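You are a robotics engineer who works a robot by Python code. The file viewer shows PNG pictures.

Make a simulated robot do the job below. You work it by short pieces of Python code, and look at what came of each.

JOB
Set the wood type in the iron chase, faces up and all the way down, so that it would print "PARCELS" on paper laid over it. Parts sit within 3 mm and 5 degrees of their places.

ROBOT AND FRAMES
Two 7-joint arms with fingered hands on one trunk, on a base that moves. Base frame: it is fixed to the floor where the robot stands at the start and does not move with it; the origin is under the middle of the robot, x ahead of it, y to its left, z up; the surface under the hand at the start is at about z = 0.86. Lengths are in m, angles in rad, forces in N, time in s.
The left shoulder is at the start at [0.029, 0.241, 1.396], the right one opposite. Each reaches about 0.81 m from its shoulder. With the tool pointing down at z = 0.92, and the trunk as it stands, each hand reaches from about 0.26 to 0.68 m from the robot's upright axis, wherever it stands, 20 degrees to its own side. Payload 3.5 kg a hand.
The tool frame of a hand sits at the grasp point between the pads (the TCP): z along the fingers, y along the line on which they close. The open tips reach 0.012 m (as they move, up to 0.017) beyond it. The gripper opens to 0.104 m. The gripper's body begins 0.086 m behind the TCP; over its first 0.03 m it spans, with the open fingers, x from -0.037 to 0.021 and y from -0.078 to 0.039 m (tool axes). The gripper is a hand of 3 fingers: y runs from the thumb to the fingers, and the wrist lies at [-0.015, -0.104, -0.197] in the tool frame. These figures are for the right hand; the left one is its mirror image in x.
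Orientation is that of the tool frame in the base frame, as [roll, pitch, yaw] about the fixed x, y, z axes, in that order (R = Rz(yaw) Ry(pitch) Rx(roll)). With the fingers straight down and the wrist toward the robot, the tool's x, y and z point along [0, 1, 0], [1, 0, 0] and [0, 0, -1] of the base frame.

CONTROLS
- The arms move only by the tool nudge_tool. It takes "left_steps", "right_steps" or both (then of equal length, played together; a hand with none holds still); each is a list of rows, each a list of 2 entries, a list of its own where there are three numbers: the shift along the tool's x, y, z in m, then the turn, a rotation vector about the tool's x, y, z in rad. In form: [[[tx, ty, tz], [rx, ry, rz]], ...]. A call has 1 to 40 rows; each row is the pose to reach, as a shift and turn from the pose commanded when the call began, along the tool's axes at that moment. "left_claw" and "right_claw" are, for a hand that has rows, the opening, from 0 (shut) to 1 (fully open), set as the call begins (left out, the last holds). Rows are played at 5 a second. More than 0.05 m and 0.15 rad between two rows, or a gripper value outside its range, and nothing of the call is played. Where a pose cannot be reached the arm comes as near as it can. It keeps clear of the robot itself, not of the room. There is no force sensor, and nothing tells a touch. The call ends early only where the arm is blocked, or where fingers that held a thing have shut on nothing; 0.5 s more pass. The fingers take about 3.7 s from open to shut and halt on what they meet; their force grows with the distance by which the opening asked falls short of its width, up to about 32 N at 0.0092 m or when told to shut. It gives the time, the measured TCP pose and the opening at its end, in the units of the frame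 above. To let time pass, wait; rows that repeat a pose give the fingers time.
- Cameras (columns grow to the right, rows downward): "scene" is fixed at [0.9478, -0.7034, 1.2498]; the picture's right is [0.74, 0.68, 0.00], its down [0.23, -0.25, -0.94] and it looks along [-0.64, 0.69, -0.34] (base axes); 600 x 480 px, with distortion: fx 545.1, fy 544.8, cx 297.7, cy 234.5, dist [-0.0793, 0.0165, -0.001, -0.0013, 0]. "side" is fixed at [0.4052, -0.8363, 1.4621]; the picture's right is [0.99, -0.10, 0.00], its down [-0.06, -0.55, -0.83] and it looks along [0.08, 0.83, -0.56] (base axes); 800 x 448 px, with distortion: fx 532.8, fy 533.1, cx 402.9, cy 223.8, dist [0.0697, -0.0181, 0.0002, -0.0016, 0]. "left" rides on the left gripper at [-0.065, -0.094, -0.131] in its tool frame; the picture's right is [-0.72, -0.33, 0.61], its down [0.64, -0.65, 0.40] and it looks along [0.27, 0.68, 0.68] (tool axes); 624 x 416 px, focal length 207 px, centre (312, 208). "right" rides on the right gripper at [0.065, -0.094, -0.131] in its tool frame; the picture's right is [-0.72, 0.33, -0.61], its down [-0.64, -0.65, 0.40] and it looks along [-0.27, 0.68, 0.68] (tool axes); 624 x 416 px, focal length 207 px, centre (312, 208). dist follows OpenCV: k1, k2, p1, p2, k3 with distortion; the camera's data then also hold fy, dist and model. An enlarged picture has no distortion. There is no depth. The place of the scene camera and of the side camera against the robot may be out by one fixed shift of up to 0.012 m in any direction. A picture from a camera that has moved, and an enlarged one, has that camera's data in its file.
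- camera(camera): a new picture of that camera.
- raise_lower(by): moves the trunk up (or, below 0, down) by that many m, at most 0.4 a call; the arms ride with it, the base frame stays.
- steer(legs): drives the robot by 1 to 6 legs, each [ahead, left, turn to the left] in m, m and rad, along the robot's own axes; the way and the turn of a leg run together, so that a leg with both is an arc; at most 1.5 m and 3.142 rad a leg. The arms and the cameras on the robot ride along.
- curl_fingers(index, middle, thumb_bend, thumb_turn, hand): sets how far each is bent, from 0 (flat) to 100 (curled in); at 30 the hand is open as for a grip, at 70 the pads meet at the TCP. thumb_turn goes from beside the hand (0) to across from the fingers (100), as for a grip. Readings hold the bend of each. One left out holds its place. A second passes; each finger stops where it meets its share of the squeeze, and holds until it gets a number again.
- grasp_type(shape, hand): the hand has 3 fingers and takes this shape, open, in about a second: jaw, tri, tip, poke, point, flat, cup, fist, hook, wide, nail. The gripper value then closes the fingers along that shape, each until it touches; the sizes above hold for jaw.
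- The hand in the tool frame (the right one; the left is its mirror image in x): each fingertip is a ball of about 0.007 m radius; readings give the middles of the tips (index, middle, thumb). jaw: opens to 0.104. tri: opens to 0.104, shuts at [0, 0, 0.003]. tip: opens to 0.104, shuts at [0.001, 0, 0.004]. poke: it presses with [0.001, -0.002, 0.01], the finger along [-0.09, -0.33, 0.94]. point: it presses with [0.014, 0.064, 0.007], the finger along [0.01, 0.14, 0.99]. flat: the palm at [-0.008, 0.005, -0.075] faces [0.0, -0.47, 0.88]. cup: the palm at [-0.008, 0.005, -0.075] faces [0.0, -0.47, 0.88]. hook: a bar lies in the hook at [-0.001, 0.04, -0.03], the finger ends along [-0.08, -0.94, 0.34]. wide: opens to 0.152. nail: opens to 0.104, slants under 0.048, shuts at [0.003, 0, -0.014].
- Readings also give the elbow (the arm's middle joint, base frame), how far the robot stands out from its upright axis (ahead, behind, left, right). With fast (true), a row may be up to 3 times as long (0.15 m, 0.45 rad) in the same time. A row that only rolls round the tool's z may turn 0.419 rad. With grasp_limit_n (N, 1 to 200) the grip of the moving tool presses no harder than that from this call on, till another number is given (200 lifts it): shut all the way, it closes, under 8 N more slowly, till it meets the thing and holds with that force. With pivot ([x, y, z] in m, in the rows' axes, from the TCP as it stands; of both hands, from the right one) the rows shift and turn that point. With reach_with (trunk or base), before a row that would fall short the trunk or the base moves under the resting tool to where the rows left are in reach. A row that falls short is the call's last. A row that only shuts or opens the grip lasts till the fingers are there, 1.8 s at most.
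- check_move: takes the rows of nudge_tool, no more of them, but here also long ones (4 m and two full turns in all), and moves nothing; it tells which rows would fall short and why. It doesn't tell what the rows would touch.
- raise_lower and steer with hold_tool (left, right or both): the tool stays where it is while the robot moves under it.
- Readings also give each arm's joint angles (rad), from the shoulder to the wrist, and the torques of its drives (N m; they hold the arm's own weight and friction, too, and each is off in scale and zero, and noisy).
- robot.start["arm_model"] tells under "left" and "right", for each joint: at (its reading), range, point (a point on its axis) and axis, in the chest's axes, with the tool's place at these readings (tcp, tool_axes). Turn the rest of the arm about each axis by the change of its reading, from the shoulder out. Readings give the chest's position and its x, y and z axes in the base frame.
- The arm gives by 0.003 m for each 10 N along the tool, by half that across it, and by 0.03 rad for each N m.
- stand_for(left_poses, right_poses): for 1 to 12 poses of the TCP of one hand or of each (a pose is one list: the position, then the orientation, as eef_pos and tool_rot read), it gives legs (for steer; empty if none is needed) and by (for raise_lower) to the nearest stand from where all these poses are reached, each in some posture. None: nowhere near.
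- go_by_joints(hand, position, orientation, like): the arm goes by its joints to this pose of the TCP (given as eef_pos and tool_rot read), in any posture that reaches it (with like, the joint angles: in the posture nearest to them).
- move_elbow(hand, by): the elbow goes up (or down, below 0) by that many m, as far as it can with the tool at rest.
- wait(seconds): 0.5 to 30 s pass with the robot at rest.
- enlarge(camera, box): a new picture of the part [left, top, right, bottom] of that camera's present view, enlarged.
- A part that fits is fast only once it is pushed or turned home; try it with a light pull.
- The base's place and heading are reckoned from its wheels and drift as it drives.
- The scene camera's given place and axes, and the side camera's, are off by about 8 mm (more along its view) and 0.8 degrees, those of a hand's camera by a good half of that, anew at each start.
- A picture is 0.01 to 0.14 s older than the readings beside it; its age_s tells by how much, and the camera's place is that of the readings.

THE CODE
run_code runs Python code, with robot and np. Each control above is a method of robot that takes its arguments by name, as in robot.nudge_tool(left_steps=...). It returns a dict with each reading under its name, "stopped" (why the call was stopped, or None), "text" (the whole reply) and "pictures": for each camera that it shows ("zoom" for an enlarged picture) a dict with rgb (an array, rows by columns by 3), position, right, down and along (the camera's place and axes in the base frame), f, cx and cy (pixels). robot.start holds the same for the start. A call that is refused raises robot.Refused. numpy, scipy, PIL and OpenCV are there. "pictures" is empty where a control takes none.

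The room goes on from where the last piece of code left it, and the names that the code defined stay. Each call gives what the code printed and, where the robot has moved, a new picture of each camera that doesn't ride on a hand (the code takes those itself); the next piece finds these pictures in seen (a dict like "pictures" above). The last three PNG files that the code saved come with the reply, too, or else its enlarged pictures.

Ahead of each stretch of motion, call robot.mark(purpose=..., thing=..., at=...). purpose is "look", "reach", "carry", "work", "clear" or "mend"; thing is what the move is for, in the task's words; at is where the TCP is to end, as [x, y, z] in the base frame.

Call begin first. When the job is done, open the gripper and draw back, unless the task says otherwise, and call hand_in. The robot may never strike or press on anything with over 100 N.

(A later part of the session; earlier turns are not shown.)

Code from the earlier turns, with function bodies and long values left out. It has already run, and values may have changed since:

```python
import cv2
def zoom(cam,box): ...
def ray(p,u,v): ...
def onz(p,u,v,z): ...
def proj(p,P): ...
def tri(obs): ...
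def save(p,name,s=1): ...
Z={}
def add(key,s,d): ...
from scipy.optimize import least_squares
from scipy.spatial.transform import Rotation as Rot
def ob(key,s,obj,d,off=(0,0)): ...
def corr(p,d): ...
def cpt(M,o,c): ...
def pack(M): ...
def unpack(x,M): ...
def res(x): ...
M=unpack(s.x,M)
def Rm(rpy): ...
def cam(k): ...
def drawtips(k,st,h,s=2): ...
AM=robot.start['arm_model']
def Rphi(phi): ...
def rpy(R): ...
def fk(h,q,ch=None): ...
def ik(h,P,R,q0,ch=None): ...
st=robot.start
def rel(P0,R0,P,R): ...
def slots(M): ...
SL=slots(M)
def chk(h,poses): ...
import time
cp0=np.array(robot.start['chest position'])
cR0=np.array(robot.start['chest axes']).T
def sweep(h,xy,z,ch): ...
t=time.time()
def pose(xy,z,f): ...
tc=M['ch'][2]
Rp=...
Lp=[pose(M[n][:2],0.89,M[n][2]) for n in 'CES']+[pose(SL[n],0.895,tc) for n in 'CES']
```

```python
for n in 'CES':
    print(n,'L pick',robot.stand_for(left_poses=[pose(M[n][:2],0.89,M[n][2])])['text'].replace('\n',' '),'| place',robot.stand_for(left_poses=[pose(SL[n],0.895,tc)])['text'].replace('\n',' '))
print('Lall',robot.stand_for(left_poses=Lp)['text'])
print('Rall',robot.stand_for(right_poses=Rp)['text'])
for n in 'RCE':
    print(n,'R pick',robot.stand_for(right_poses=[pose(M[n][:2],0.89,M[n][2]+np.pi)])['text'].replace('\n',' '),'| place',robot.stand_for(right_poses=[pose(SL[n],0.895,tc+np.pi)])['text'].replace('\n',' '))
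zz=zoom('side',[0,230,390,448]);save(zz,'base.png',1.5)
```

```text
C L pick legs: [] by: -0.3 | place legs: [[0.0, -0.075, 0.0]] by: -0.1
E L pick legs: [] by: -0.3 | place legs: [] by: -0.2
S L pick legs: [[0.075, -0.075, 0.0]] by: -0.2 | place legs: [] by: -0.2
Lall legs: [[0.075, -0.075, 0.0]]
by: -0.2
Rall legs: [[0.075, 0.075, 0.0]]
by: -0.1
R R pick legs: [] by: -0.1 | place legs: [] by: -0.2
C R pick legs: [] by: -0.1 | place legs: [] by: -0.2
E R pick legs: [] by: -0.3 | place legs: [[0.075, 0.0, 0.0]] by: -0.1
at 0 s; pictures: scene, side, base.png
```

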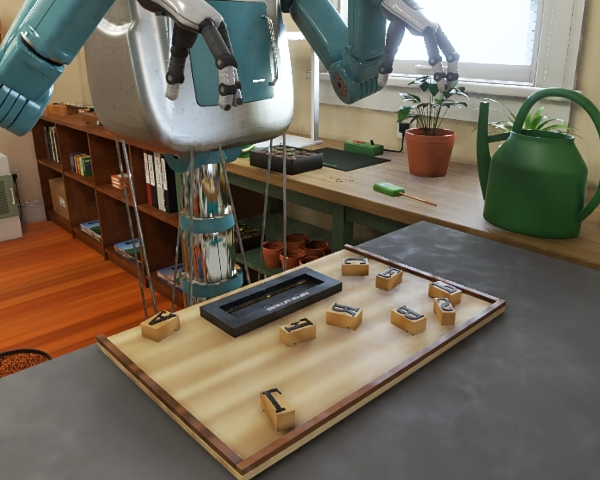

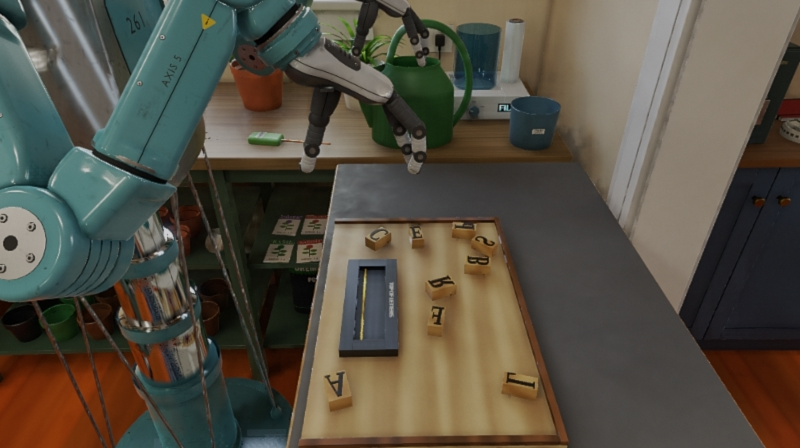

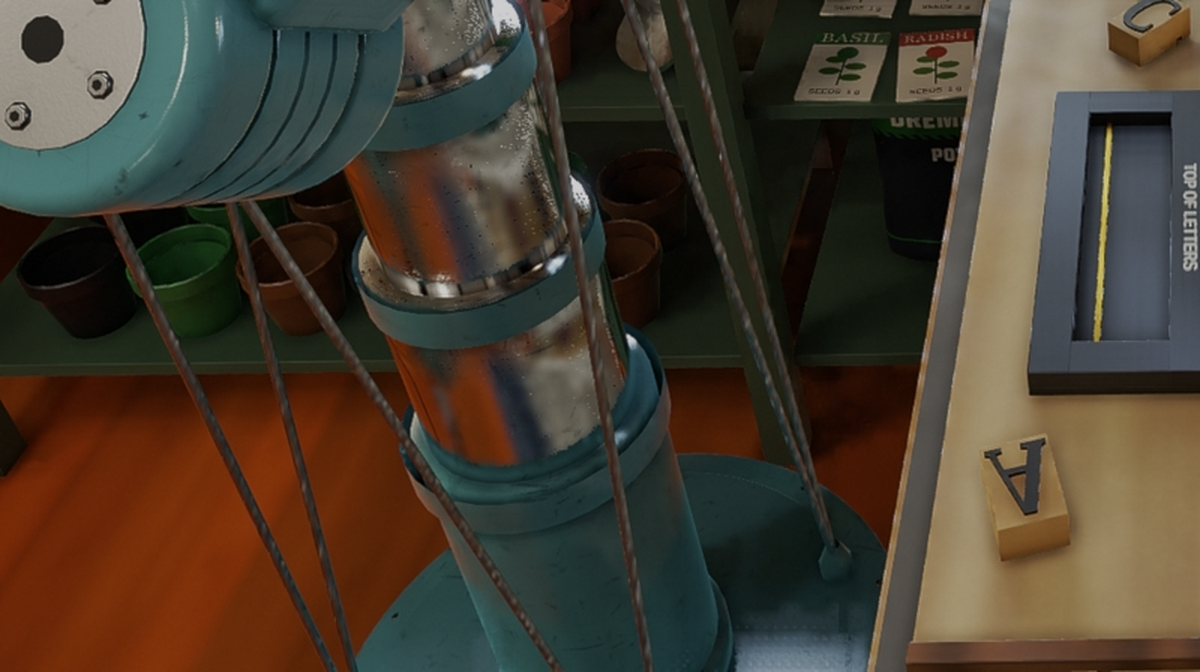

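```python
def T3(l): return tri([(cam(k),(u-o[0])/s,(v-o[1])/s) for k,s,o,u,v in l])
rimA=T3([('side_a',2,(0,0),1488,80),('right_a',2,(0,0),817,60),('left_a',1.5,(0,624),123,860)]);print(rimA)
print(T3([('side_a',2,(0,0),1533,54),('right_a',2,(0,0),821,33),('left_a',1.5,(0,624),103,860)]))
rimB=T3([('right_L',1.5,(936,0),1652,411),('side_b',2,(0,0),1583,802),('left_L',1.5,(936,624),1816,668)]);print(rimB)
print('table edge',onz(cam('right_ch'),0,600/2,0.86),onz(cam('right_ch'),360/2,830/2,0.86))
pl=corr(robot.start['pictures']['left'],M['cam_left']);print(onz(pl,690/2,830/2,.86),onz(pl,1246/2,655/2,.86))
d=(rimA[0]-rimB[0])[:2];d/=np.linalg.norm(d);nrm=np.array([d[1],-d[0]])
for n in 'PSL':
    x,y,th,w=M[n];e=np.array([np.cos(th),np.sin(th)]);l=np.array([-e[1],e[0]])
    print(n,[round(float((rimA[0][:2]-(np.array([x,y])+0.034*e+s*0.0085*l))@nrm),4) for s in (-1,1)])
# rib and floor
print('rib',T3([('side_a',2,(0,0),111,608),('right_ch',2,(0,0),334,241),('scene_ch',1,(0,0),431,171)]))
print('floor corner',T3([('side_a',2,(0,0),324,619),('right_ch',2,(0,0),477,157)]))
```

```text
(array([0.6695, 0.0284, 0.8787]), [0.0005, 0.0002, 0.0006])
(array([0.6802, 0.0373, 0.8777]), [0.0008, 0.0008, 0.0013])
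(array([ 0.6326, -0.4485,  0.8783]), [0.0002, 0.0001, 0.0002])
table edge [ 0.322  -0.1199  0.86  ] [ 0.3149 -0.2058  0.86  ]
[0.3626 0.3256 0.86  ] [ 0.3252 -0.092   0.86  ]
P [0.0329, 0.0305]
S [0.0133, 0.0022]
L [0.0025, -0.002]
rib (array([ 0.4081, -0.1049,  0.8789]), [0.0006, 0.0002, 0.0006])
floor corner (array([ 0.4428, -0.1075,  0.8768]), [0.0001, 0.0001])
at 0 s; pictures: none, as the robot has not moved
```

```python
robot.mark(purpose='reach',thing='wood type P',at=[float(M['P'][0]),float(M['P'][1]),0.895])
st=robot.steer(legs=[[0.04,-0.02,0]]);print(st['stopped'],st['robot x, y, heading'])
st=robot.raise_lower(by=-0.15);print(st['text'])
```

```text
None [0.0383, -0.0182, -0.004]
time: 3.9
left_eef_pos: [0.5066, 0.0589, 1.0384]
left_tool_rot: [3.14, -0.001, 1.569]
left_opening: 0.1035
left_shape: jaw
left_bend: [30.0, 30.0, 30.0, 97.0]
left_fingertips: [[-0.006, 0.0586, 0.0036], [0.0113, 0.0583, 0.0033], [-0.0005, -0.0593, 0.0016]]
left_joint angles: [0.922, 0.265, -0.791, 2.096, 0.347, -2.011, 0.929]
left_joint torques: [9.73, -0.1, 4.51, 2.93, -0.51, 0.32, 0.07]
left_elbow: [0.3272, 0.2797, 1.0609]
right_eef_pos: [0.4455, -0.3231, 1.0423]
right_tool_rot: [-3.141, -0.001, 1.567]
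right_opening: 0.1034
right_shape: jaw
right_bend: [30.0, 30.0, 30.0, 97.0]
right_fingertips: [[0.006, 0.0581, 0.0028], [-0.0111, 0.0593, 0.0045], [0.0, -0.059, 0.0019]]
right_joint angles: [0.405, 0.84, -0.037, 2.421, 0.789, -1.81, 0.634]
right_joint torques: [7.01, 5.04, 3.32, 1.24, -0.37, 0.65, 0.04]
right_elbow: [0.1844, -0.4851, 1.0622]
trunk travel left (down, up): [-0.341, 0.413]
robot x, y, heading: [0.0384, -0.0183, -0.004]
stands out: [0.541, 0.24, 0.368, 0.541]
chest position: [0.0733, -0.0201, 1.2486]
chest axes: [[0.9954, -0.0014, -0.0959], [0.0014, 1.0, -0.0001], [0.0959, -0.0001, 0.9954]]
at 4 s; pictures: scene, side
```

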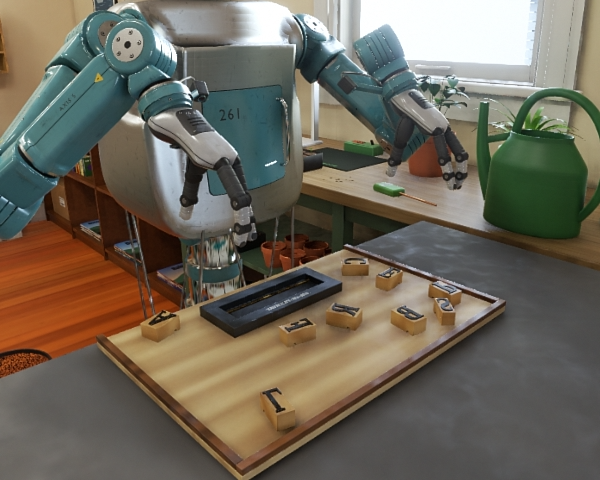

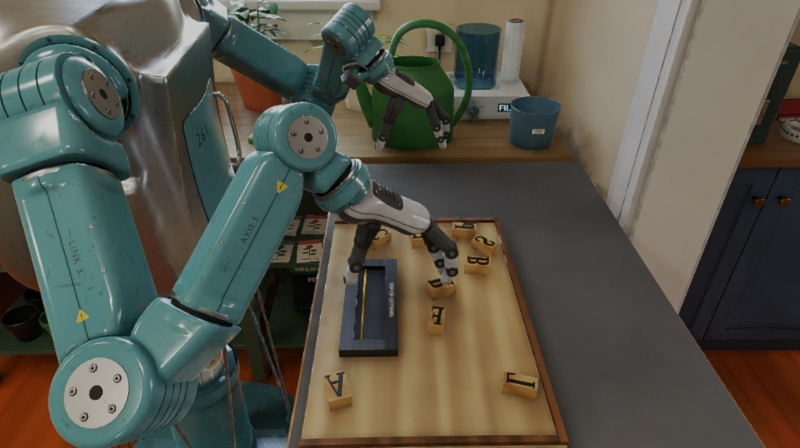

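```python
def zoomat(camn,c,P,rad,minw=None):
    # c: (corrected) full camera; box round the 3D points P
    P=np.atleast_2d(P);H,W=c['rgb'].shape[:2]
    pts=np.concatenate([P+d for d in np.vstack([np.eye(3),-np.eye(3)])*rad])
    uv=proj(c,pts);lo=uv.min(0);hi=uv.max(0);m=(lo+hi)/2
    w=max(hi[0]-lo[0],(hi[1]-lo[1])*W/H,minw or W/6);w=min(w,W);h=w*H/W
    l=np.clip(m[0]-w/2,0,W-w);t=np.clip(m[1]-h/2,0,H-h)
    return zoom(camn,[round(l),round(t),round(l+w),round(t+h)])
def full(camn):
    p=robot.camera(camera=camn)['pictures'][camn];return p,corr(p,M['cam_'+camn])
# box model: pose (centre of the wood body, R), half sizes
def boxof(M,n):
    z0,Lb,Hb=M['g'];x,y,th,w=M[n]
    return np.array([x,y,z0+Hb/2]),cv2.Rodrigues(np.array([0,0,th]))[0],np.array([Lb,w,Hb])/2
def chbox(M,inner=False):
    z0=M['g'][0];x,y,th,ix,iy,w,h=M['ch'];w=0 if inner else w
    return np.array([x,y,z0+h/2]),cv2.Rodrigues(np.array([0,0,th]))[0],np.array([ix/2+w,iy/2+w,h/2])
def getbox(M,o): return chbox(M) if o=='ch' else chbox(M,True) if o=='ci' else boxof(M,o)
EDG=[]
for ax in range(3):
    i,j=[k for k in range(3) if k!=ax]
    for si in (-1,1):
        for sj in (-1,1):
            a=np.zeros(3);a[i]=si;a[j]=sj;b=a.copy();a[ax]=-1;b[ax]=1;EDG.append((a,b,(i,si),(j,sj)))
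def hidden(o,P,boxes):
    hid=np.zeros(len(P),bool)
    for c,R,h in boxes:
        oo=(o-c)@R;d=(P-o)@R;d[np.abs(d)<1e-9]=1e-9
        hi=h+[0.0005,0.0005,0.002];lo=-h-0.0005
        t1=(lo-oo)/d;t2=(hi-oo)/d;tn=np.minimum(t1,t2).max(1);tf=np.maximum(t1,t2).min(1)
        hid|=(tn<tf)&(tn<1)&(tf>0)
    return hid
def wood(c): return (c[...,0]-c[...,2]>0.25*c[...,0])&(c[...,0]>45)&(c[...,1]>0.5*c[...,0])
def match(c,box,occ,kind,rng,seg=10):
    img=c['rgb'].astype(np.float32);H,W=img.shape[:2];C,R,h=box;oo=(c['position']-C)@R;out=[]
    for ei,(a,b,(i,si),(j,sj)) in enumerate(EDG):
        v1=oo[i]*si>h[i];v2=oo[j]*sj>h[j]
        if not(v1 or v2): continue
        top=a[2]==1 and b[2]==1
        if kind=='ci' and not top: continue
        A=C+R@(a*h);B=C+R@(b*h)
        if min((A-c['position'])@c['along'],(B-c['position'])@c['along'])<0.02: continue
        ua,ub=proj(c,[A,B]);L=np.linalg.norm(ub-ua)
        if L<14: continue
        t=(ub-ua)/L;n=np.array([-t[1],t[0]])
        if (proj(c,C)[0]-ua)@n>0:n=-n   # n points outward
        # skip where a neighbouring parallel edge is too near
        near=False
        for k,sk,vk in ((i,si,v1),(j,sj,v2)):
            m=(a+b)/2;m[k]=-sk
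            if vk and abs((proj(c,C+R@(m*h))[0]-ua)@n)<4: near=True
        if near: continue
        N=int(np.clip(L/seg,1,16));ts=0.06+0.88*(np.arange(N)+.5)/N;P=A+np.outer(ts,B-A)
        ok=~hidden(c['position'],P,occ);uv=proj(c,P)
        for p,o_ in zip(uv,ok):
            if not o_ or not(rng+10<p[0]<W-rng-10 and rng+10<p[1]<H-rng-10): continue
            s=np.arange(-rng-4,rng+4.01,0.5);l=np.arange(-seg/2,seg/2+.1,1)
            G=(p-0.5+s[:,None,None]*n+l[None,:,None]*t).astype(np.float32)
            pr=cv2.remap(img,G[...,0],G[...,1],cv2.INTER_LINEAR).mean(1)
            pr=cv2.GaussianBlur(pr,(1,0),sigmaX=0.01,sigmaY=1.4)
            g=np.linalg.norm(np.gradient(pr,axis=0),axis=1)*2
            best=None
            for k in range(8,len(s)-8):
                if g[k]>=g[k-1] and g[k]>g[k+1] and g[k]>3.5:
                    if kind=='b':
                        if not wood(pr[k-5]): continue
                        if v1 and v2 and not wood(pr[k+5]): continue
                    sc=min(g[k],40)*np.exp(-0.5*(s[k]/rng)**2)
                    if best is None or sc>best[0]: best=(sc,k)
            if best:
                k=best[1];d=s[k]+0.25*(g[k-1]-g[k+1])/(g[k-1]-2*g[k]+g[k+1])
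                out.append((ei,*(p+d*n),0.5 if (v1 and v2 and kind!='ci') else 1.0))
    return np.array(out).reshape(-1,4)
EA=np.array([e[0] for e in EDG]);EB=np.array([e[1] for e in EDG])
def eres(c,box,m):
    C,R,h=box;ua=proj(c,C+(EA*h)@R.T);ub=proj(c,C+(EB*h)@R.T);t=ub-ua;t/=np.linalg.norm(t,axis=1)[:,None]
    i=m[:,0].astype(int);d=m[:,1:3]-ua[i];return (t[i,0]*d[:,1]-t[i,1]*d[:,0])*m[:,3]
def overlay(c,boxes,ms=(),s=2):
    im=cv2.resize(c['rgb'],None,fx=s,fy=s,interpolation=cv2.INTER_CUBIC)
    for bx in boxes:
        C,R,h=bx[:3];oo=(c['position']-C)@R
        for a,b,(i,si),(j,sj) in EDG:
            if not(oo[i]*si>h[i] or oo[j]*sj>h[j]): continue
            if len(bx)>3 and not(a[2]==1 and b[2]==1): continue
            PP=np.array([C+R@(a*h),C+R@(b*h)])
            if ((PP-c['position'])@c['along']).min()<0.02: continue
            u=((proj(c,PP)*s-0.5)*16).round().astype(int)
            cv2.line(im,tuple(map(int,u[0])),tuple(map(int,u[1])),(0,255,255),1,cv2.LINE_AA,4)
    for m in ms:
        for r in m: cv2.circle(im,(int(r[1]*s),int(r[2]*s)),2,(255,0,0),-1)
    return im
ALL='PARCELSBF'
pr_,cr=full('right');pl_,cl=full('left')
Z['right_1ch']=zoomat('right',cr,[cpt(M,'ch',k) for k in ('oNL','oFL','oNR','oFR')],0.01)
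Z['left_1a']=zoomat('left',cl,[boxof(M,n)[0] for n in 'PSCEB'],0.03)
for k in ['right_1ch','left_1a']:
    save(overlay(cam(k),[boxof(M,n) for n in ALL]+[chbox(M),chbox(M,True)+(1,)]),k+'.png')
ST={'0':robot.start,'1':st}
```

```text
at 4 s; pictures: right_1ch.png, left_1a.png
```

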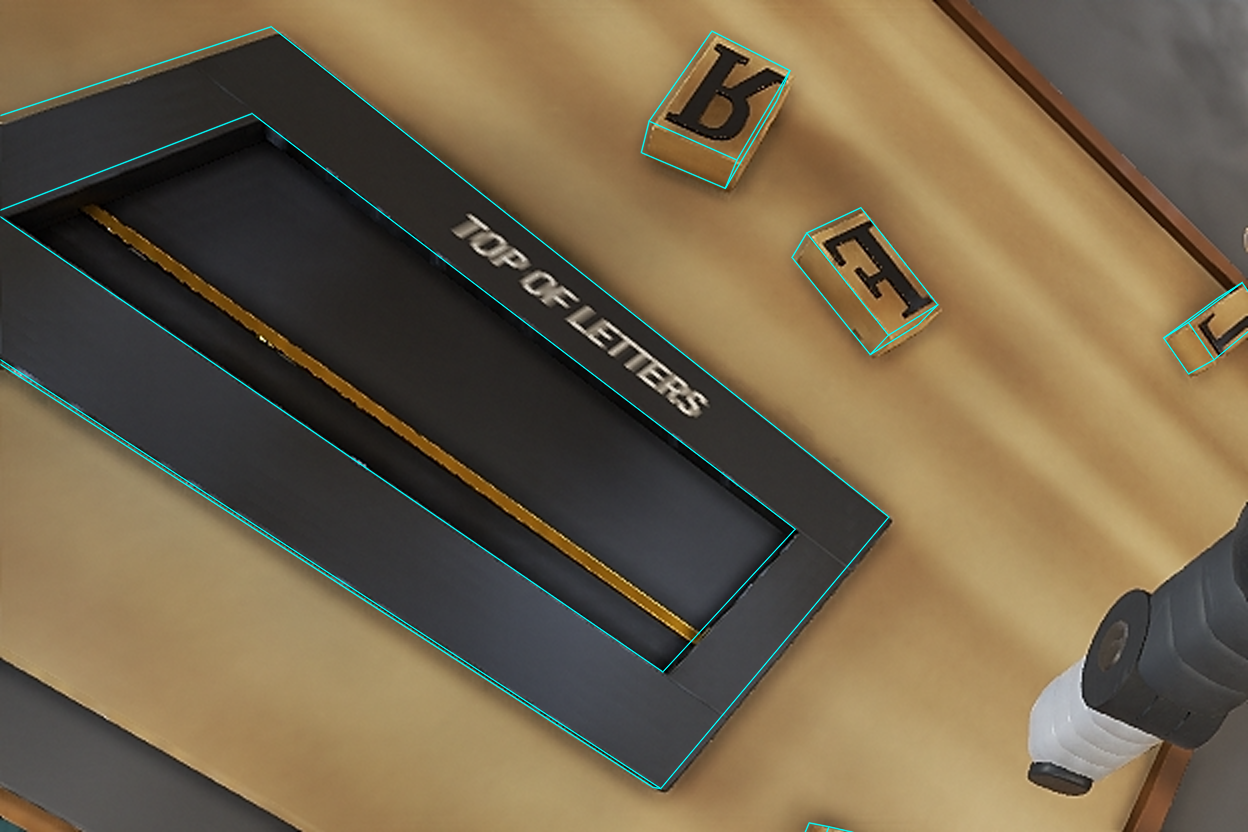

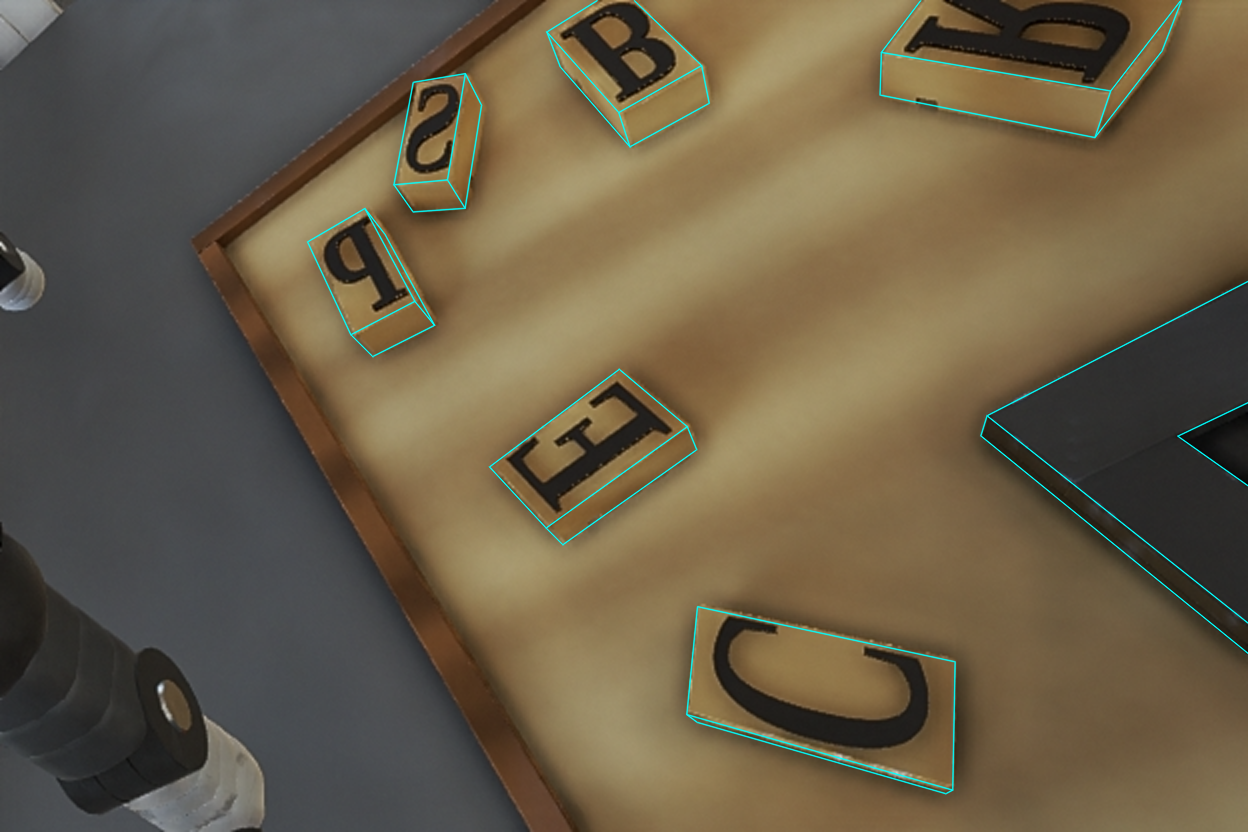

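```python
Z['right_1A']=zoomat('right',cr,[boxof(M,'A')[0]],0.04)
Z['right_1L']=zoomat('right',cr,[boxof(M,n)[0] for n in 'LF'],0.035)
Z['right_1P']=zoomat('right',cr,[boxof(M,n)[0] for n in 'PSBRE'],0.035)
Z['left_1P']=zoomat('left',cl,[boxof(M,n)[0] for n in 'PSB'],0.035)
def grp(k):
    c,n=k.split('_')
    if c in('side','scene'): return None
    d=''
    for ch_ in n:
        if not ch_.isdigit():break
        d+=ch_
    return c+(d or '0')
M['odo']=np.zeros(3)
def wmove(c,t,rv,about):
    R=cv2.Rodrigues(np.array(rv,float))[0];q=dict(c);q['position']=about+R@(c['position']-about)+t
    for a in('right','down','along'): q[a]=R@c[a]
    return q
CEN=np.array([0.45,-0.15,0.9])
def camM(m,k):
    c=corr(Z[k],m['cam_'+k.split('_')[0]]);g=grp(k)
    if g and 'p_'+g in m: d=m['p_'+g];c=wmove(c,d[:3],d[3:],c['position'])
    if g and g in('left0','right0'): o=m['odo'];c=wmove(c,np.array([o[0],o[1],0]),[0,0,o[2]],CEN)
    return c
def cam(k): return camM(M,k)
TIP=[] # key, stop, hand, tip index, u, v
for k,l in {'right_h0':[(0,575,147),(1,632,201),(2,337,757)],'side_h0':[(1,1333,669),(2,275,657)],'scene_h0':[(1,812,806),(2,256,702),(0,935,775)]}.items():
    for i,u,v in l: TIP.append((k,'0','right',i,u/2,v/2))
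VIS={k:list(ALL)+['ch','ci'] for k in Z if 'h0' not in k}
MT={}
def domatch(k,rng):
    c=cam(k);MT[k]={}
    for o in VIS[k]:
        occ=[getbox(M,x) for x in VIS[k] if x!=o and x!='ci' and not(x=='ch' and o=='ci')]+OCC.get(k,[])
        m=match(c,getbox(M,o),occ,o if o in('ch','ci') else 'b',rng)
        if len(m)>=4: MT[k][o]=m
OCC={}
def BA(free=None,keys=None):
    global M
    for k in VIS:
        g=grp(k)
        if g and 'p_'+g not in M: M['p_'+g]=np.zeros(6)
    F={k:M[k] for k in (free or M)};keys=keys or list(MT)
    def f(x):
        m={**M,**unpack(x,F)};r=[]
        for k in keys:
            c=camM(m,k)
            for o,mm in MT[k].items():
                e=eres(c,getbox(m,o),mm)/0.5;r.append(0.5*np.sign(e)*np.sqrt(np.log1p(e*e)))
        for k,s_,h,i,u,v in TIP:
            S=ST[s_];P=np.array(S[h+'_eef_pos'])+Rm(S[h+'_tool_rot'])@S[h+'_fingertips'][i]
            if grp(k): c=corr(Z[k],m['cam_'+h])
            else:
                c=camM(m,k)
                if s_=='0': o=m['odo'];P=CEN+cv2.Rodrigues(np.array([0,0,o[2]]))[0]@(P-CEN)+[o[0],o[1],0]
            r.append((proj(c,P)[0]-[u,v])/c['f']*((P-c['position'])@c['along'])/0.001)
        for c in ['side','scene']: r.append(m['cam_'+c]/np.array([.008,.008,.01,.009,.009,.009]))
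        for c in ['left','right']: r.append(m['cam_'+c]/np.array([.0025,.0025,.004,.005,.005,.005]))
        r.append(m['odo']/[.002,.002,.004])
        for k in m:
            if k.startswith('p_'): r.append(m[k]/np.array([.0004]*3+[.0015]*3))
        return np.concatenate(r)
    s=least_squares(f,pack(F),x_scale=0.001,max_nfev=15);M.update(unpack(s.x,F));return s,F
t=time.time()
for k in VIS: domatch(k,7 if '_1' in k else 2.5)
BA()
for it in range(2):
    for k in VIS: domatch(k,2.5)
    s,F=BA()
def show():
    for k,v in M.items(): print(k,v, np.degrees(v[2]).round(1) if len(k)<=2 else '')
    print('sum',sum(M[n][3] for n in 'PARCELS'))
show();print(time.time()-t)
print({k:round(float(np.median(np.abs(np.concatenate([eres(cam(k),getbox(M,o),m) for o,m in MT[k].items()])))),2) for k in MT if MT[k]})
sd=unpack(np.sqrt(np.diag(np.linalg.inv(s.jac.T@s.jac))),F);print(sd['g'],sd['ch'],sd['P'],sd['cam_right'])
save(overlay(cam('side_a'),[boxof(M,n) for n in ALL]+[chbox(M),chbox(M,True)+(1,)],MT['side_a'].values()),'o.png')
```

```text
g [0.8704 0.0448 0.021 ] 1.2
ch [ 0.4149 -0.1939 -0.08    0.0465  0.1736  0.0197  0.0153] -4.6
C [ 0.4376 -0.0207 -2.3944  0.026 ] -137.2
E [ 0.5094 -0.0223 -1.5452  0.0229] -88.5
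P [ 0.6043 -0.01   -0.2269  0.0241] -13.0
S [ 0.6323 -0.0622 -0.7929  0.019 ] -45.4
B [ 0.6071 -0.1188  2.9204  0.025 ] 167.3
R [ 0.5333 -0.1708 -2.8383  0.0269] -162.6
F [ 0.5142 -0.2472  1.2812  0.0221] 73.4
A [ 0.3621 -0.3631 -1.3738  0.0301] -78.7
L [ 0.6073 -0.3794 -0.349   0.0209] -20.0
cam_side [-0.0048 -0.0022 -0.0077 -0.0025  0.0007 -0.0036] 
cam_scene [-0.0028 -0.0049 -0.0154 -0.0028 -0.0101  0.004 ] 
cam_left [-0.0007 -0.001  -0.001   0.0009 -0.0038  0.0035] 
cam_right [ 0.0033 -0.0005  0.0006 -0.0022  0.006  -0.0005] 
odo [ 0.0003 -0.0012 -0.0015] 
p_right0 [-0.0001 -0.      0.0001 -0.0008  0.0006 -0.    ] 
p_left0 [ 0.     -0.     -0.0003  0.0006  0.0003 -0.0003] 
p_right1 [ 0.      0.0001  0.      0.0004 -0.0008 -0.0001] 
p_left1 [-0.      0.      0.0003 -0.0002 -0.0005  0.0002] 
sum 0.1699759809445859
22.997268199920654
{'side_ch': 0.22, 'right_ch': 0.21, 'left_ch': 0.17, 'scene_ch': 0.16, 'side_a': 0.32, 'scene_a': 0.21, 'right_a': 0.19, 'side_b': 0.16, 'scene_L': 0.17, 'scene_A': 0.23, 'right_A': 0.2, 'right_L': 0.17, 'left_a': 0.19, 'left_L': 0.35, 'right_1ch': 0.22, 'left_1a': 0.22, 'right_1A': 0.24, 'right_1L': 0.12, 'right_1P': 0.28, 'left_1P': 0.28}
[0.0009 0.0001 0.0001] [0.0007 0.0007 0.0028 0.0002 0.0005 0.0001 0.0001] [0.0011 0.0011 0.0051 0.0001] [0.0006 0.0006 0.0007 0.002  0.0017 0.002 ]
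at 4 s; pictures: o.png
```

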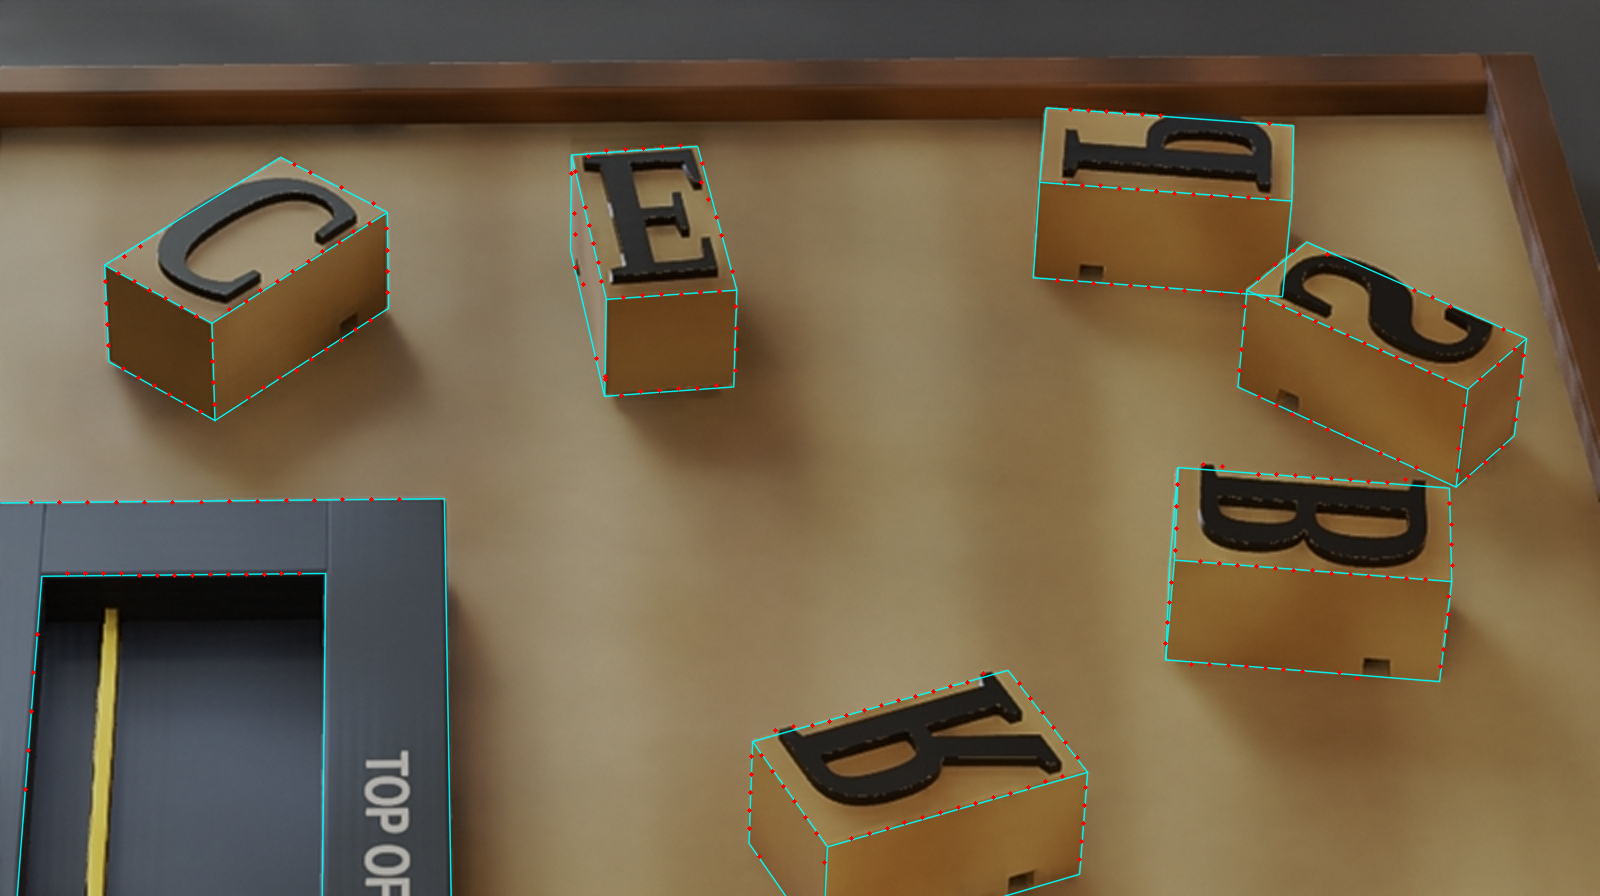

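```python
from scipy.ndimage import gaussian_filter1d
def cur(h): return np.array(st[h+'_eef_pos']),Rm(st[h+'_tool_rot'])
def phiof(R): return np.arctan2(R[1,1],R[0,1])
def dense(h,wps,v,w):
    P,R=cur(h);Ps=[P];Rs=[R];T=[0.]
    for wp in wps:
        P1=np.array(wp[0],float);R1=wp[1];vv=wp[2] if len(wp)>2 else v
        rv=Rot.from_matrix(R1@R.T).as_rotvec();d=max(np.linalg.norm(P1-P)/vv,np.linalg.norm(rv)/w,1e-3)
        for s in np.linspace(0,1,41)[1:]:
            Ps.append(P+s*(P1-P));Rs.append(Rot.from_rotvec(rv*s).as_matrix()@R);T.append(T[-1]+d/40)
        P,R=P1,R1
    Q=Rot.from_matrix(np.array(Rs)).as_quat()
    for i in range(1,len(Q)):
        if Q[i]@Q[i-1]<0:Q[i]*=-1
    return np.array(T),np.hstack([np.array(Ps),Q])
def rows(h,T,X,n,sm=0.7):
    # time runs 0..n rows, corners and ends rounded by a Gaussian of sm rows
    tt=np.linspace(0,n,n*20+1);pad=min(1.5*sm,n*0.25)
    s=np.clip((tt-pad)/(n-2*pad),0,1)*T[-1]
    Y=np.stack([np.interp(s,T,X[:,i]) for i in range(7)],1);Y=gaussian_filter1d(Y,sm*20,axis=0,mode='nearest')[20::20];Y[-1]=X[-1]
    P0,R0=cur(h);return [rel(P0,R0,y[:3],Rot.from_quat(y[3:]).as_matrix()) for y in Y]
def plan(v=0.04,w=0.135,**hw):
    D={h:dense(h,wp,v,w) for h,wp in hw.items()};n=max(3,int(np.ceil(max(d[0][-1] for d in D.values())+2.1)))
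    return {h+'_steps':rows(h,*D[h],n) for h in D}
def brief(h):
    P,R=cur(h);print(h,'t',st['time'],'P',P,'phi %.2f'%np.degrees(phiof(R)),'zax',R[:2,2],'open',st[h+'_opening'],'elbow',st[h+'_elbow'],'\n  tips',st[h+'_fingertips'],'q',st[h+'_joint angles'],'stopped',st['stopped'])
def go(pl,check=True,**kw):
    global st
    if check:
        t=robot.check_move(**pl)['text']
        if 'short' in t: print(t);raise RuntimeError('not in reach')
    st=robot.nudge_tool(**pl,**kw)
    for k in pl: brief(k.split('_')[0])
def grasp(h,n,z,flip=False,off=0.002):
    R=Rphi(M[n][2]+(np.pi if flip else 0));P=np.array([*M[n][:2],z])+R[:,0]*(off if h=='right' else -off);return P,R
Pg,Rg=grasp('right','P',0.925)
pl=plan(right=[(Pg+[-0.02,-0.03,0.035],Rg),(Pg,Rg,0.02)],left=[([0.49,0.22,1.03],Rphi(np.radians(-50)))])
print(len(pl['right_steps']))
robot.mark(purpose='reach',thing='wood type P',at=[float(Pg[0]),float(Pg[1]),0.895])
go(pl,right_claw=0.56,left_claw=0.56)
print(st['text'])
```

```text
13
right t 6.9 P [ 0.6038 -0.0074  0.9253] phi -12.94 zax [ 0.0031 -0.0028] open 0.0572 elbow [0.3451, -0.2291, 1.0792] 
  tips [[0.0056, 0.0355, 0.0044], [-0.0113, 0.0359, 0.0031], [-0.0011, -0.0365, 0.0029]] q [1.033, -0.024, -1.068, 1.299, 0.182, -1.585, 1.204] stopped None
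left t 6.9 P [0.4907 0.2204 1.0262] phi -50.24 zax [ 0.0009 -0.0026] open 0.0574 elbow [0.2289, 0.4424, 1.0845] 
  tips [[-0.0062, 0.036, 0.0041], [0.0112, 0.0356, 0.0042], [0.0004, -0.036, 0.004]] q [0.656, 0.852, -0.314, 2.046, 1.264, -1.489, -0.178] stopped None
time: 6.9
left_eef_pos: [0.4907, 0.2204, 1.0262]
left_tool_rot: [3.139, 0.001, 0.694]
left_opening: 0.0574
left_shape: jaw
left_bend: [48.0, 48.0, 48.0, 100.0]
left_fingertips: [[-0.0062, 0.036, 0.0041], [0.0112, 0.0356, 0.0042], [0.0004, -0.036, 0.004]]
left_joint angles: [0.656, 0.852, -0.314, 2.046, 1.264, -1.489, -0.178]
left_joint torques: [8.65, 5.58, 5.75, 2.83, 0.25, 0.33, 0.13]
left_elbow: [0.2289, 0.4424, 1.0845]
right_eef_pos: [0.6038, -0.0074, 0.9253]
right_tool_rot: [3.138, 0.002, 1.345]
right_opening: 0.0572
right_shape: jaw
right_bend: [48.0, 48.0, 50.0, 100.0]
right_fingertips: [[0.0056, 0.0355, 0.0044], [-0.0113, 0.0359, 0.0031], [-0.0011, -0.0365, 0.0029]]
right_joint angles: [1.033, -0.024, -1.068, 1.299, 0.182, -1.585, 1.204]
right_joint torques: [14.21, -3.24, 3.48, 3.7, -0.41, 0.2, 0.1]
right_elbow: [0.3451, -0.2291, 1.0792]
left joints allow a turn about the tool's z of: [2.967, -2.967]
right joints allow a turn about the tool's z of: [0.873, -1.92]
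trunk travel left (down, up): [-0.341, 0.413]
robot x, y, heading: [0.0384, -0.0183, -0.004]
stands out: [0.63, 0.24, 0.539, 0.302]
chest position: [0.0752, -0.0197, 1.2467]
chest axes: [[0.9953, -0.0014, -0.0967], [0.0014, 1.0, 0.0], [0.0967, -0.0001, 0.9953]]
at 7 s; pictures: scene, side
```

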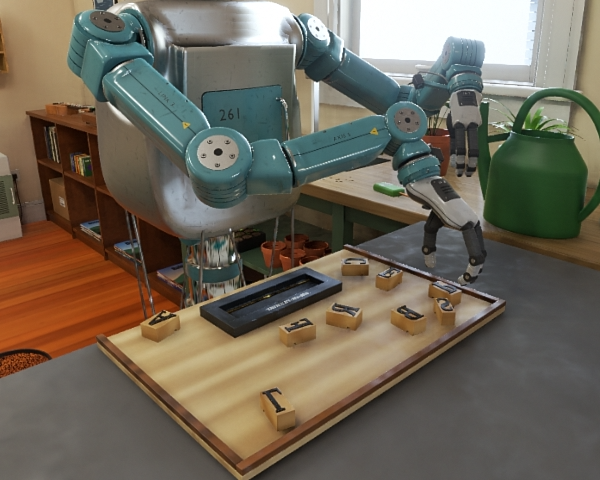

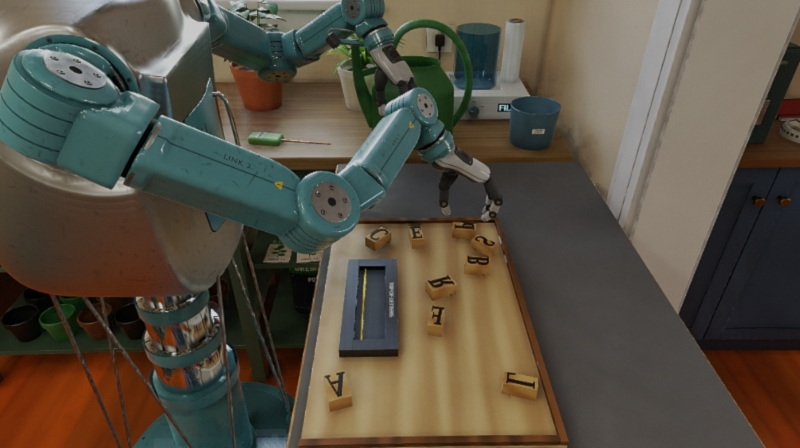

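```python
ST['2']=st
def tipsW(h,S=None):
    S=S or st;return np.array(S[h+'_eef_pos'])+np.array(S[h+'_fingertips'])@Rm(S[h+'_tool_rot']).T
def handocc(h):
    P,R=cur(h);return [(t+[0,0,0.04],np.eye(3),np.array([0.009,0.009,0.047])) for t in tipsW(h)]+[(P+R@[-0.003 if h=='right' else 0.003,-0.01,-0.11],R,np.array([0.025,0.05,0.045]))]
def ovt(k,boxes,h,s=2,ms=()):
    c=cam(k);im=overlay(c,boxes,ms,s)
    for P in tipsW(h):
        d=P-c['position'];d/=np.linalg.norm(d);a=np.cross(d,[0.1,0.2,1]);a/=np.linalg.norm(a);b=np.cross(d,a)
        t=np.linspace(0,2*np.pi,30);uv=proj(c,P+0.007*(np.outer(np.cos(t),a)+np.outer(np.sin(t),b)))*s
        cv2.polylines(im,[uv.round().astype(np.int32)],True,(255,0,0),1)
    return im
def mosaic(ims,name):
    H=max(i.shape[0] for i in ims);save(np.hstack([np.pad(i,((0,H-i.shape[0]),(0,0),(0,0))) for i in ims]),name)
FULL={c:robot.start['pictures'][c] for c in('side','scene')}
def fixed(c): return corr(FULL[c],M['cam_'+c])
_,cr=full('right');_,cl=full('left')
pts=np.vstack([tipsW('right'),boxof(M,'P')[0]])
Z['right_2P']=zoomat('right',cr,pts,0.025)
Z['side_2']=zoomat('side',fixed('side'),pts,0.02);Z['scene_2']=zoomat('scene',fixed('scene'),pts,0.02)
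Z['right_2E']=zoomat('right',cr,[boxof(M,n)[0] for n in 'EC'],0.03)
Z['left_2']=zoomat('left',cl,[boxof(M,n)[0] for n in 'EC'],0.05)
bx=[boxof(M,n) for n in ALL]+[chbox(M)]
save(ovt('right_2P',bx,'right',1.5),'a.png');mosaic([ovt(k,bx,'right',1) for k in('side_2','scene_2')],'b.png');mosaic([ovt(k,bx,'right',1) for k in('right_2E','left_2')],'c.png')
```

```text
at 7 s; pictures: a.png, b.png, c.png
```

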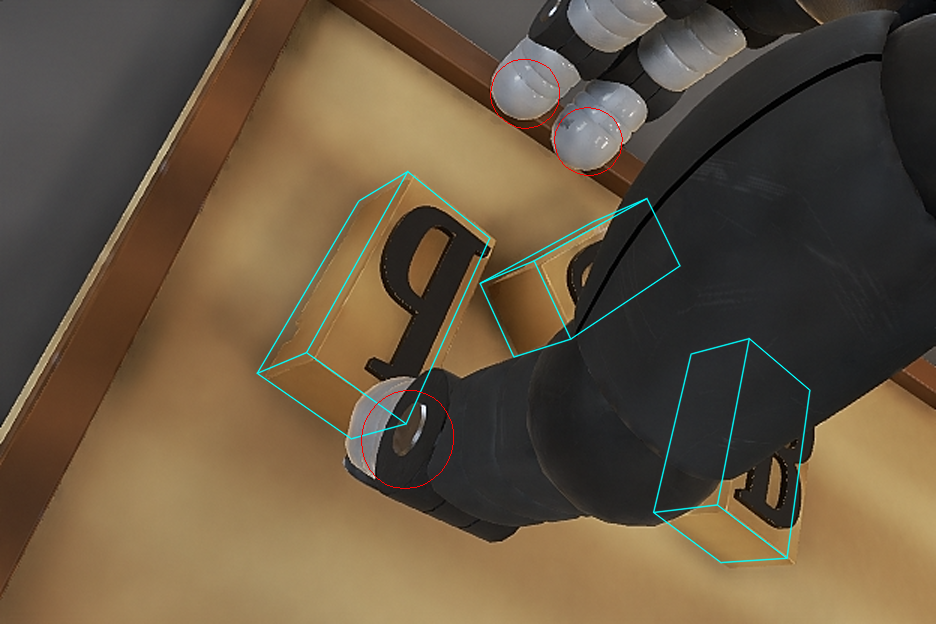

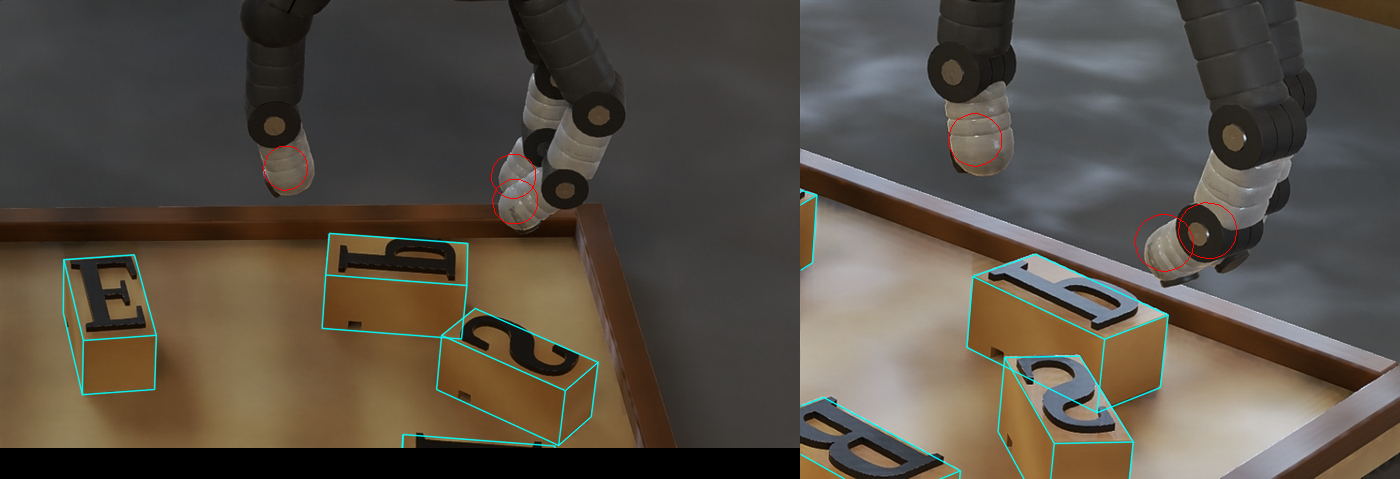

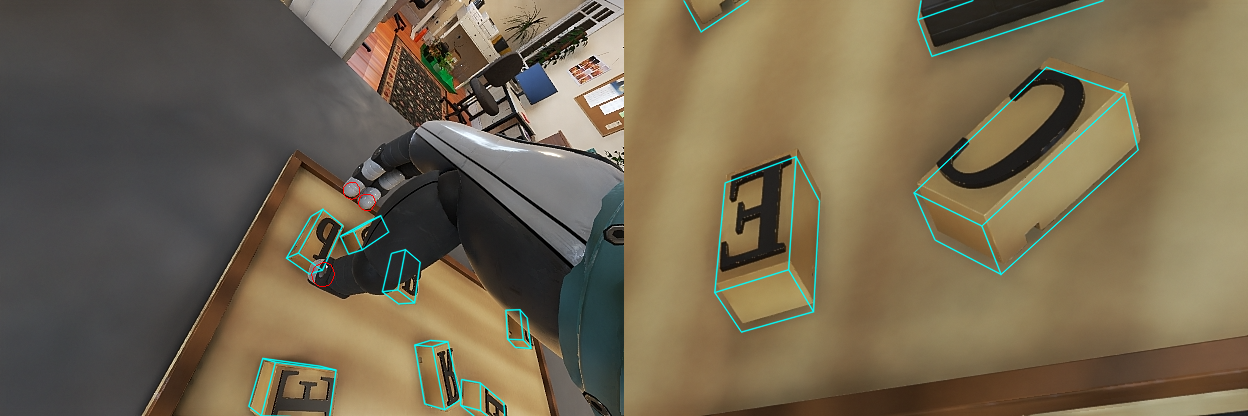

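```python
Z['right_2E']=zoom('right',[230,290,420,416]);Z['right_2R']=zoom('right',[380,290,570,416])
def addpics(keys,h,objs,rngs=(8,4,2.5)):
    for k in keys: VIS[k]=list(objs);OCC[k]=handocc('right')+handocc('left')
    g='p_'+grp(keys[0]);M.setdefault(g,np.zeros(6))
    for rng in rngs:
        for k in keys: domatch(k,rng)
        def f(x):
            m={**M,g:x};r=[x/np.array([.002]*3+[.006]*3)]
            for k in keys:
                c=camM(m,k)
                for o,mm in MT[k].items():
                    e=eres(c,getbox(m,o),mm)/(rng/4);r.append(np.sign(e)*np.sqrt(np.log1p(e*e)))
            return np.concatenate(r)
        M[g]=least_squares(f,M[g],x_scale=0.001).x
    print(g,M[g],{k:(sum(len(m) for m in MT[k].values()),round(float(np.median(np.abs(np.concatenate([eres(cam(k),getbox(M,o),m) for o,m in MT[k].items()])))),2)) for k in keys if MT[k]})
addpics(['right_2P','right_2E','right_2R'],'right',list(ALL)+['ch','ci'])
addpics(['left_2'],'left',['C','E','ch'])
s,F=BA();show()
bx=[boxof(M,n) for n in ALL]+[chbox(M)]
mosaic([ovt(k,bx,'right',1.2) for k in('right_2P','left_2')],'c.png');mosaic([ovt(k,bx,'right',1.2) for k in('side_2','scene_2')],'b.png')
```

```text
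p_right2 [ 0.0012  0.0006 -0.002   0.0004  0.0004  0.0004] {'right_2P': (72, 0.24), 'right_2E': (142, 0.39), 'right_2R': (71, 0.26)}
p_left2 [ 0.0007  0.0022 -0.0019 -0.0018  0.0007  0.0015] {'left_2': (149, 0.27)}
g [0.8716 0.0446 0.0209] 1.2
ch [ 0.4145 -0.1942 -0.0777  0.0463  0.1729  0.0196  0.0152] -4.4
C [ 0.4368 -0.0216 -2.3933  0.0259] -137.1
E [ 0.5084 -0.023  -1.5408  0.0228] -88.3
P [ 0.6029 -0.0105 -0.2227  0.024 ] -12.8
S [ 0.6309 -0.0624 -0.7907  0.0189] -45.3
B [ 0.6059 -0.1189  2.9226  0.0249] 167.5
R [ 0.5324 -0.1709 -2.837   0.0267] -162.5
F [ 0.5136 -0.2471  1.2831  0.0219] 73.5
A [ 0.3624 -0.3629 -1.3715  0.03  ] -78.6
L [ 0.6067 -0.3786 -0.3464  0.0208] -19.8
cam_side [-0.0039 -0.0025 -0.0054 -0.0024 -0.001  -0.005 ] 
cam_scene [-0.0018 -0.0058 -0.0127 -0.003  -0.0121  0.0031] 
cam_left [ 0.0002 -0.0011 -0.0015 -0.0013 -0.0047  0.0018] 
cam_right [ 0.0033  0.      0.0011 -0.0005  0.0046 -0.0017] 
odo [ 0.0004 -0.0015 -0.0018] 
p_right0 [-0.0001 -0.      0.0001 -0.0009  0.0004  0.0002] 
p_left0 [ 0.     -0.0001 -0.0003  0.0006  0.0003 -0.0007] 
p_right1 [-0.      0.0001  0.0005  0.0003 -0.0011 -0.0002] 
p_left1 [-0.0001 -0.      0.0006 -0.0006 -0.0009 -0.0003] 
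p_right2 [-0.     -0.     -0.0006  0.0007  0.0007  0.0001] 
p_left2 [ 0.0002  0.     -0.0003  0.0005 -0.      0.0011] 
sum 0.1692894311001995
at 7 s; pictures: c.png, b.png
```

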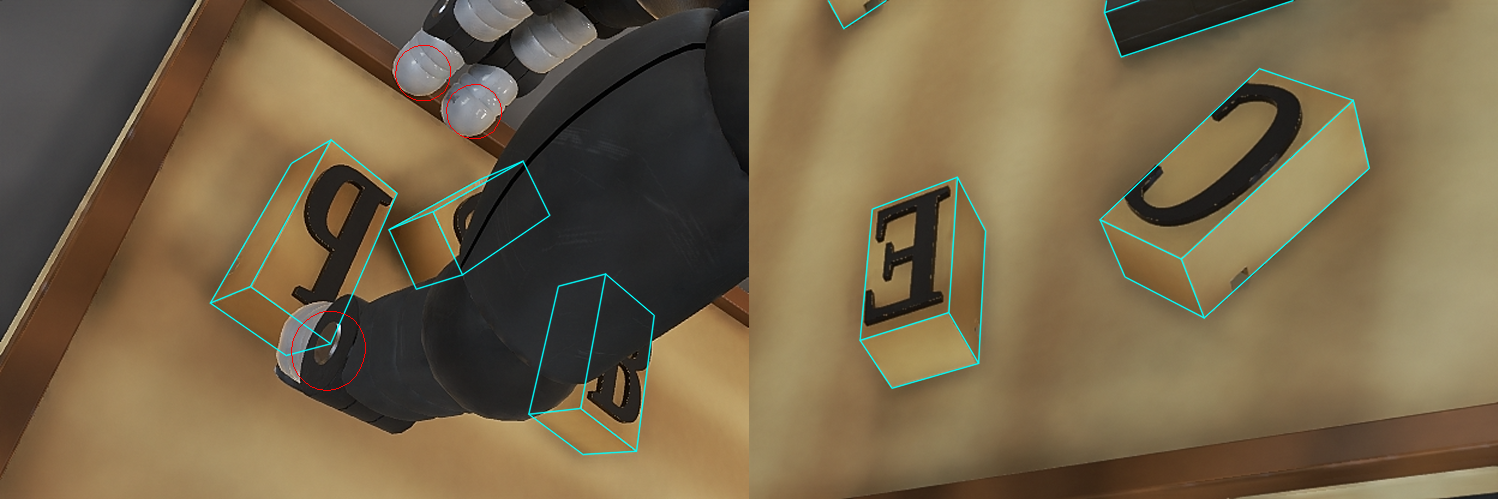

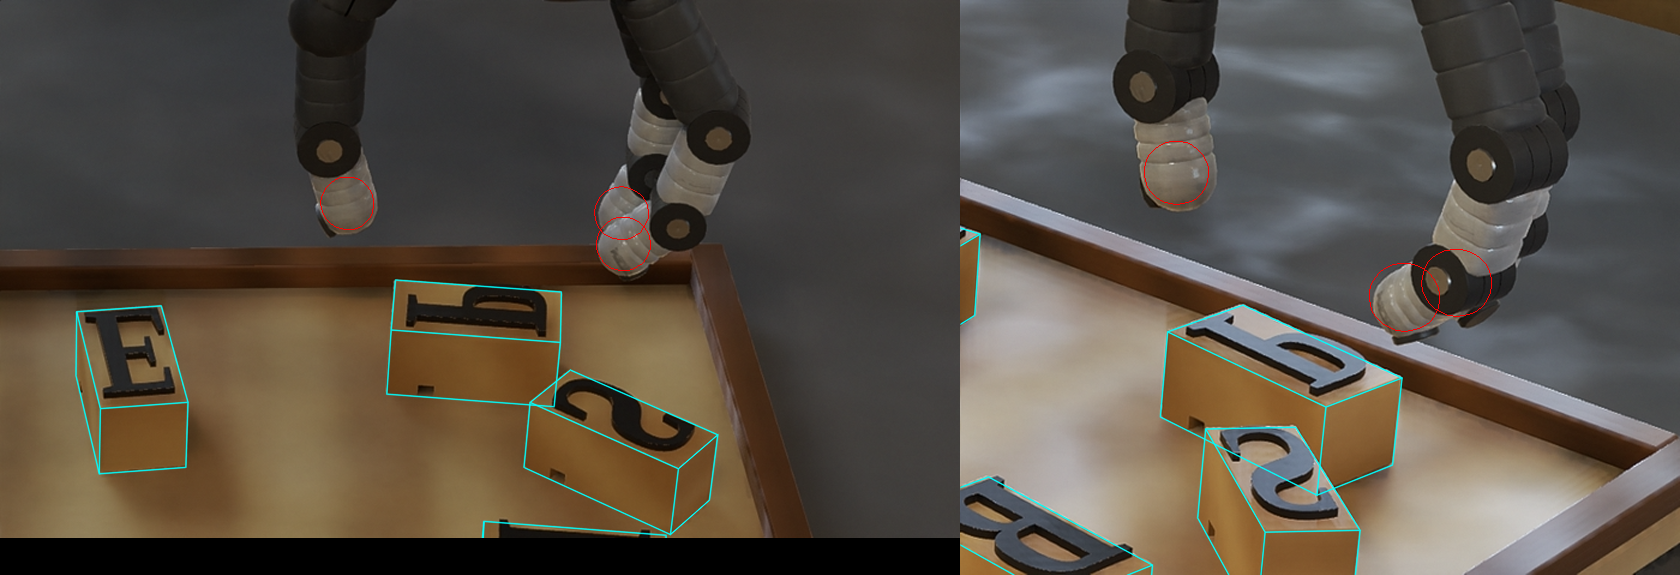

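```python
ZT=M['g'][0]+M['g'][2]
Pg,Rg=grasp('right','P',ZT+0.0005)
go(plan(v=0.012,right=[(Pg,Rg)]))
def hold(h,n=1): return {h+'_steps':[[[0,0,0],[0,0,0]]]*n}
go(hold('right'),check=False,right_claw=0,grasp_limit_n=8)
def look(tag,h,C,rad=0.02):
    ST[tag]=st;_,c=full(h);pts=np.vstack([tipsW(h),C])
    ks=[h+'_'+tag,'side_'+tag,'scene_'+tag]
    Z[ks[0]]=zoomat(h,c,pts,rad+0.008)
    for k in ks[1:]: n=k.split('_')[0];Z[k]=zoomat(n,fixed(n),pts,rad)
    return ks
ks=look('3','right',boxof(M,'P')[0])
mosaic([ovt(k,[boxof(M,'P')],'right',1) for k in ks],'a.png')
```

```text
right t 8.2 P [ 0.603  -0.0083  0.8923] phi -12.82 zax [ 0.0035 -0.0008] open 0.0572 elbow [0.3378, -0.2291, 1.0671] 
  tips [[0.0056, 0.0355, 0.0044], [-0.0113, 0.0359, 0.0031], [-0.0011, -0.0365, 0.0029]] q [0.988, -0.026, -1.086, 1.246, 0.148, -1.508, 1.222] stopped None
right t 9.7 P [ 0.6031 -0.0086  0.8923] phi -12.82 zax [ 0.0035 -0.0008] open 0.0416 elbow [0.3378, -0.2291, 1.0671] 
  tips [[0.0058, 0.0268, 0.0037], [-0.0112, 0.0278, 0.004], [-0.0008, -0.0281, 0.0029]] q [0.988, -0.024, -1.086, 1.246, 0.148, -1.508, 1.222] stopped None
at 10 s; pictures: scene, side
```

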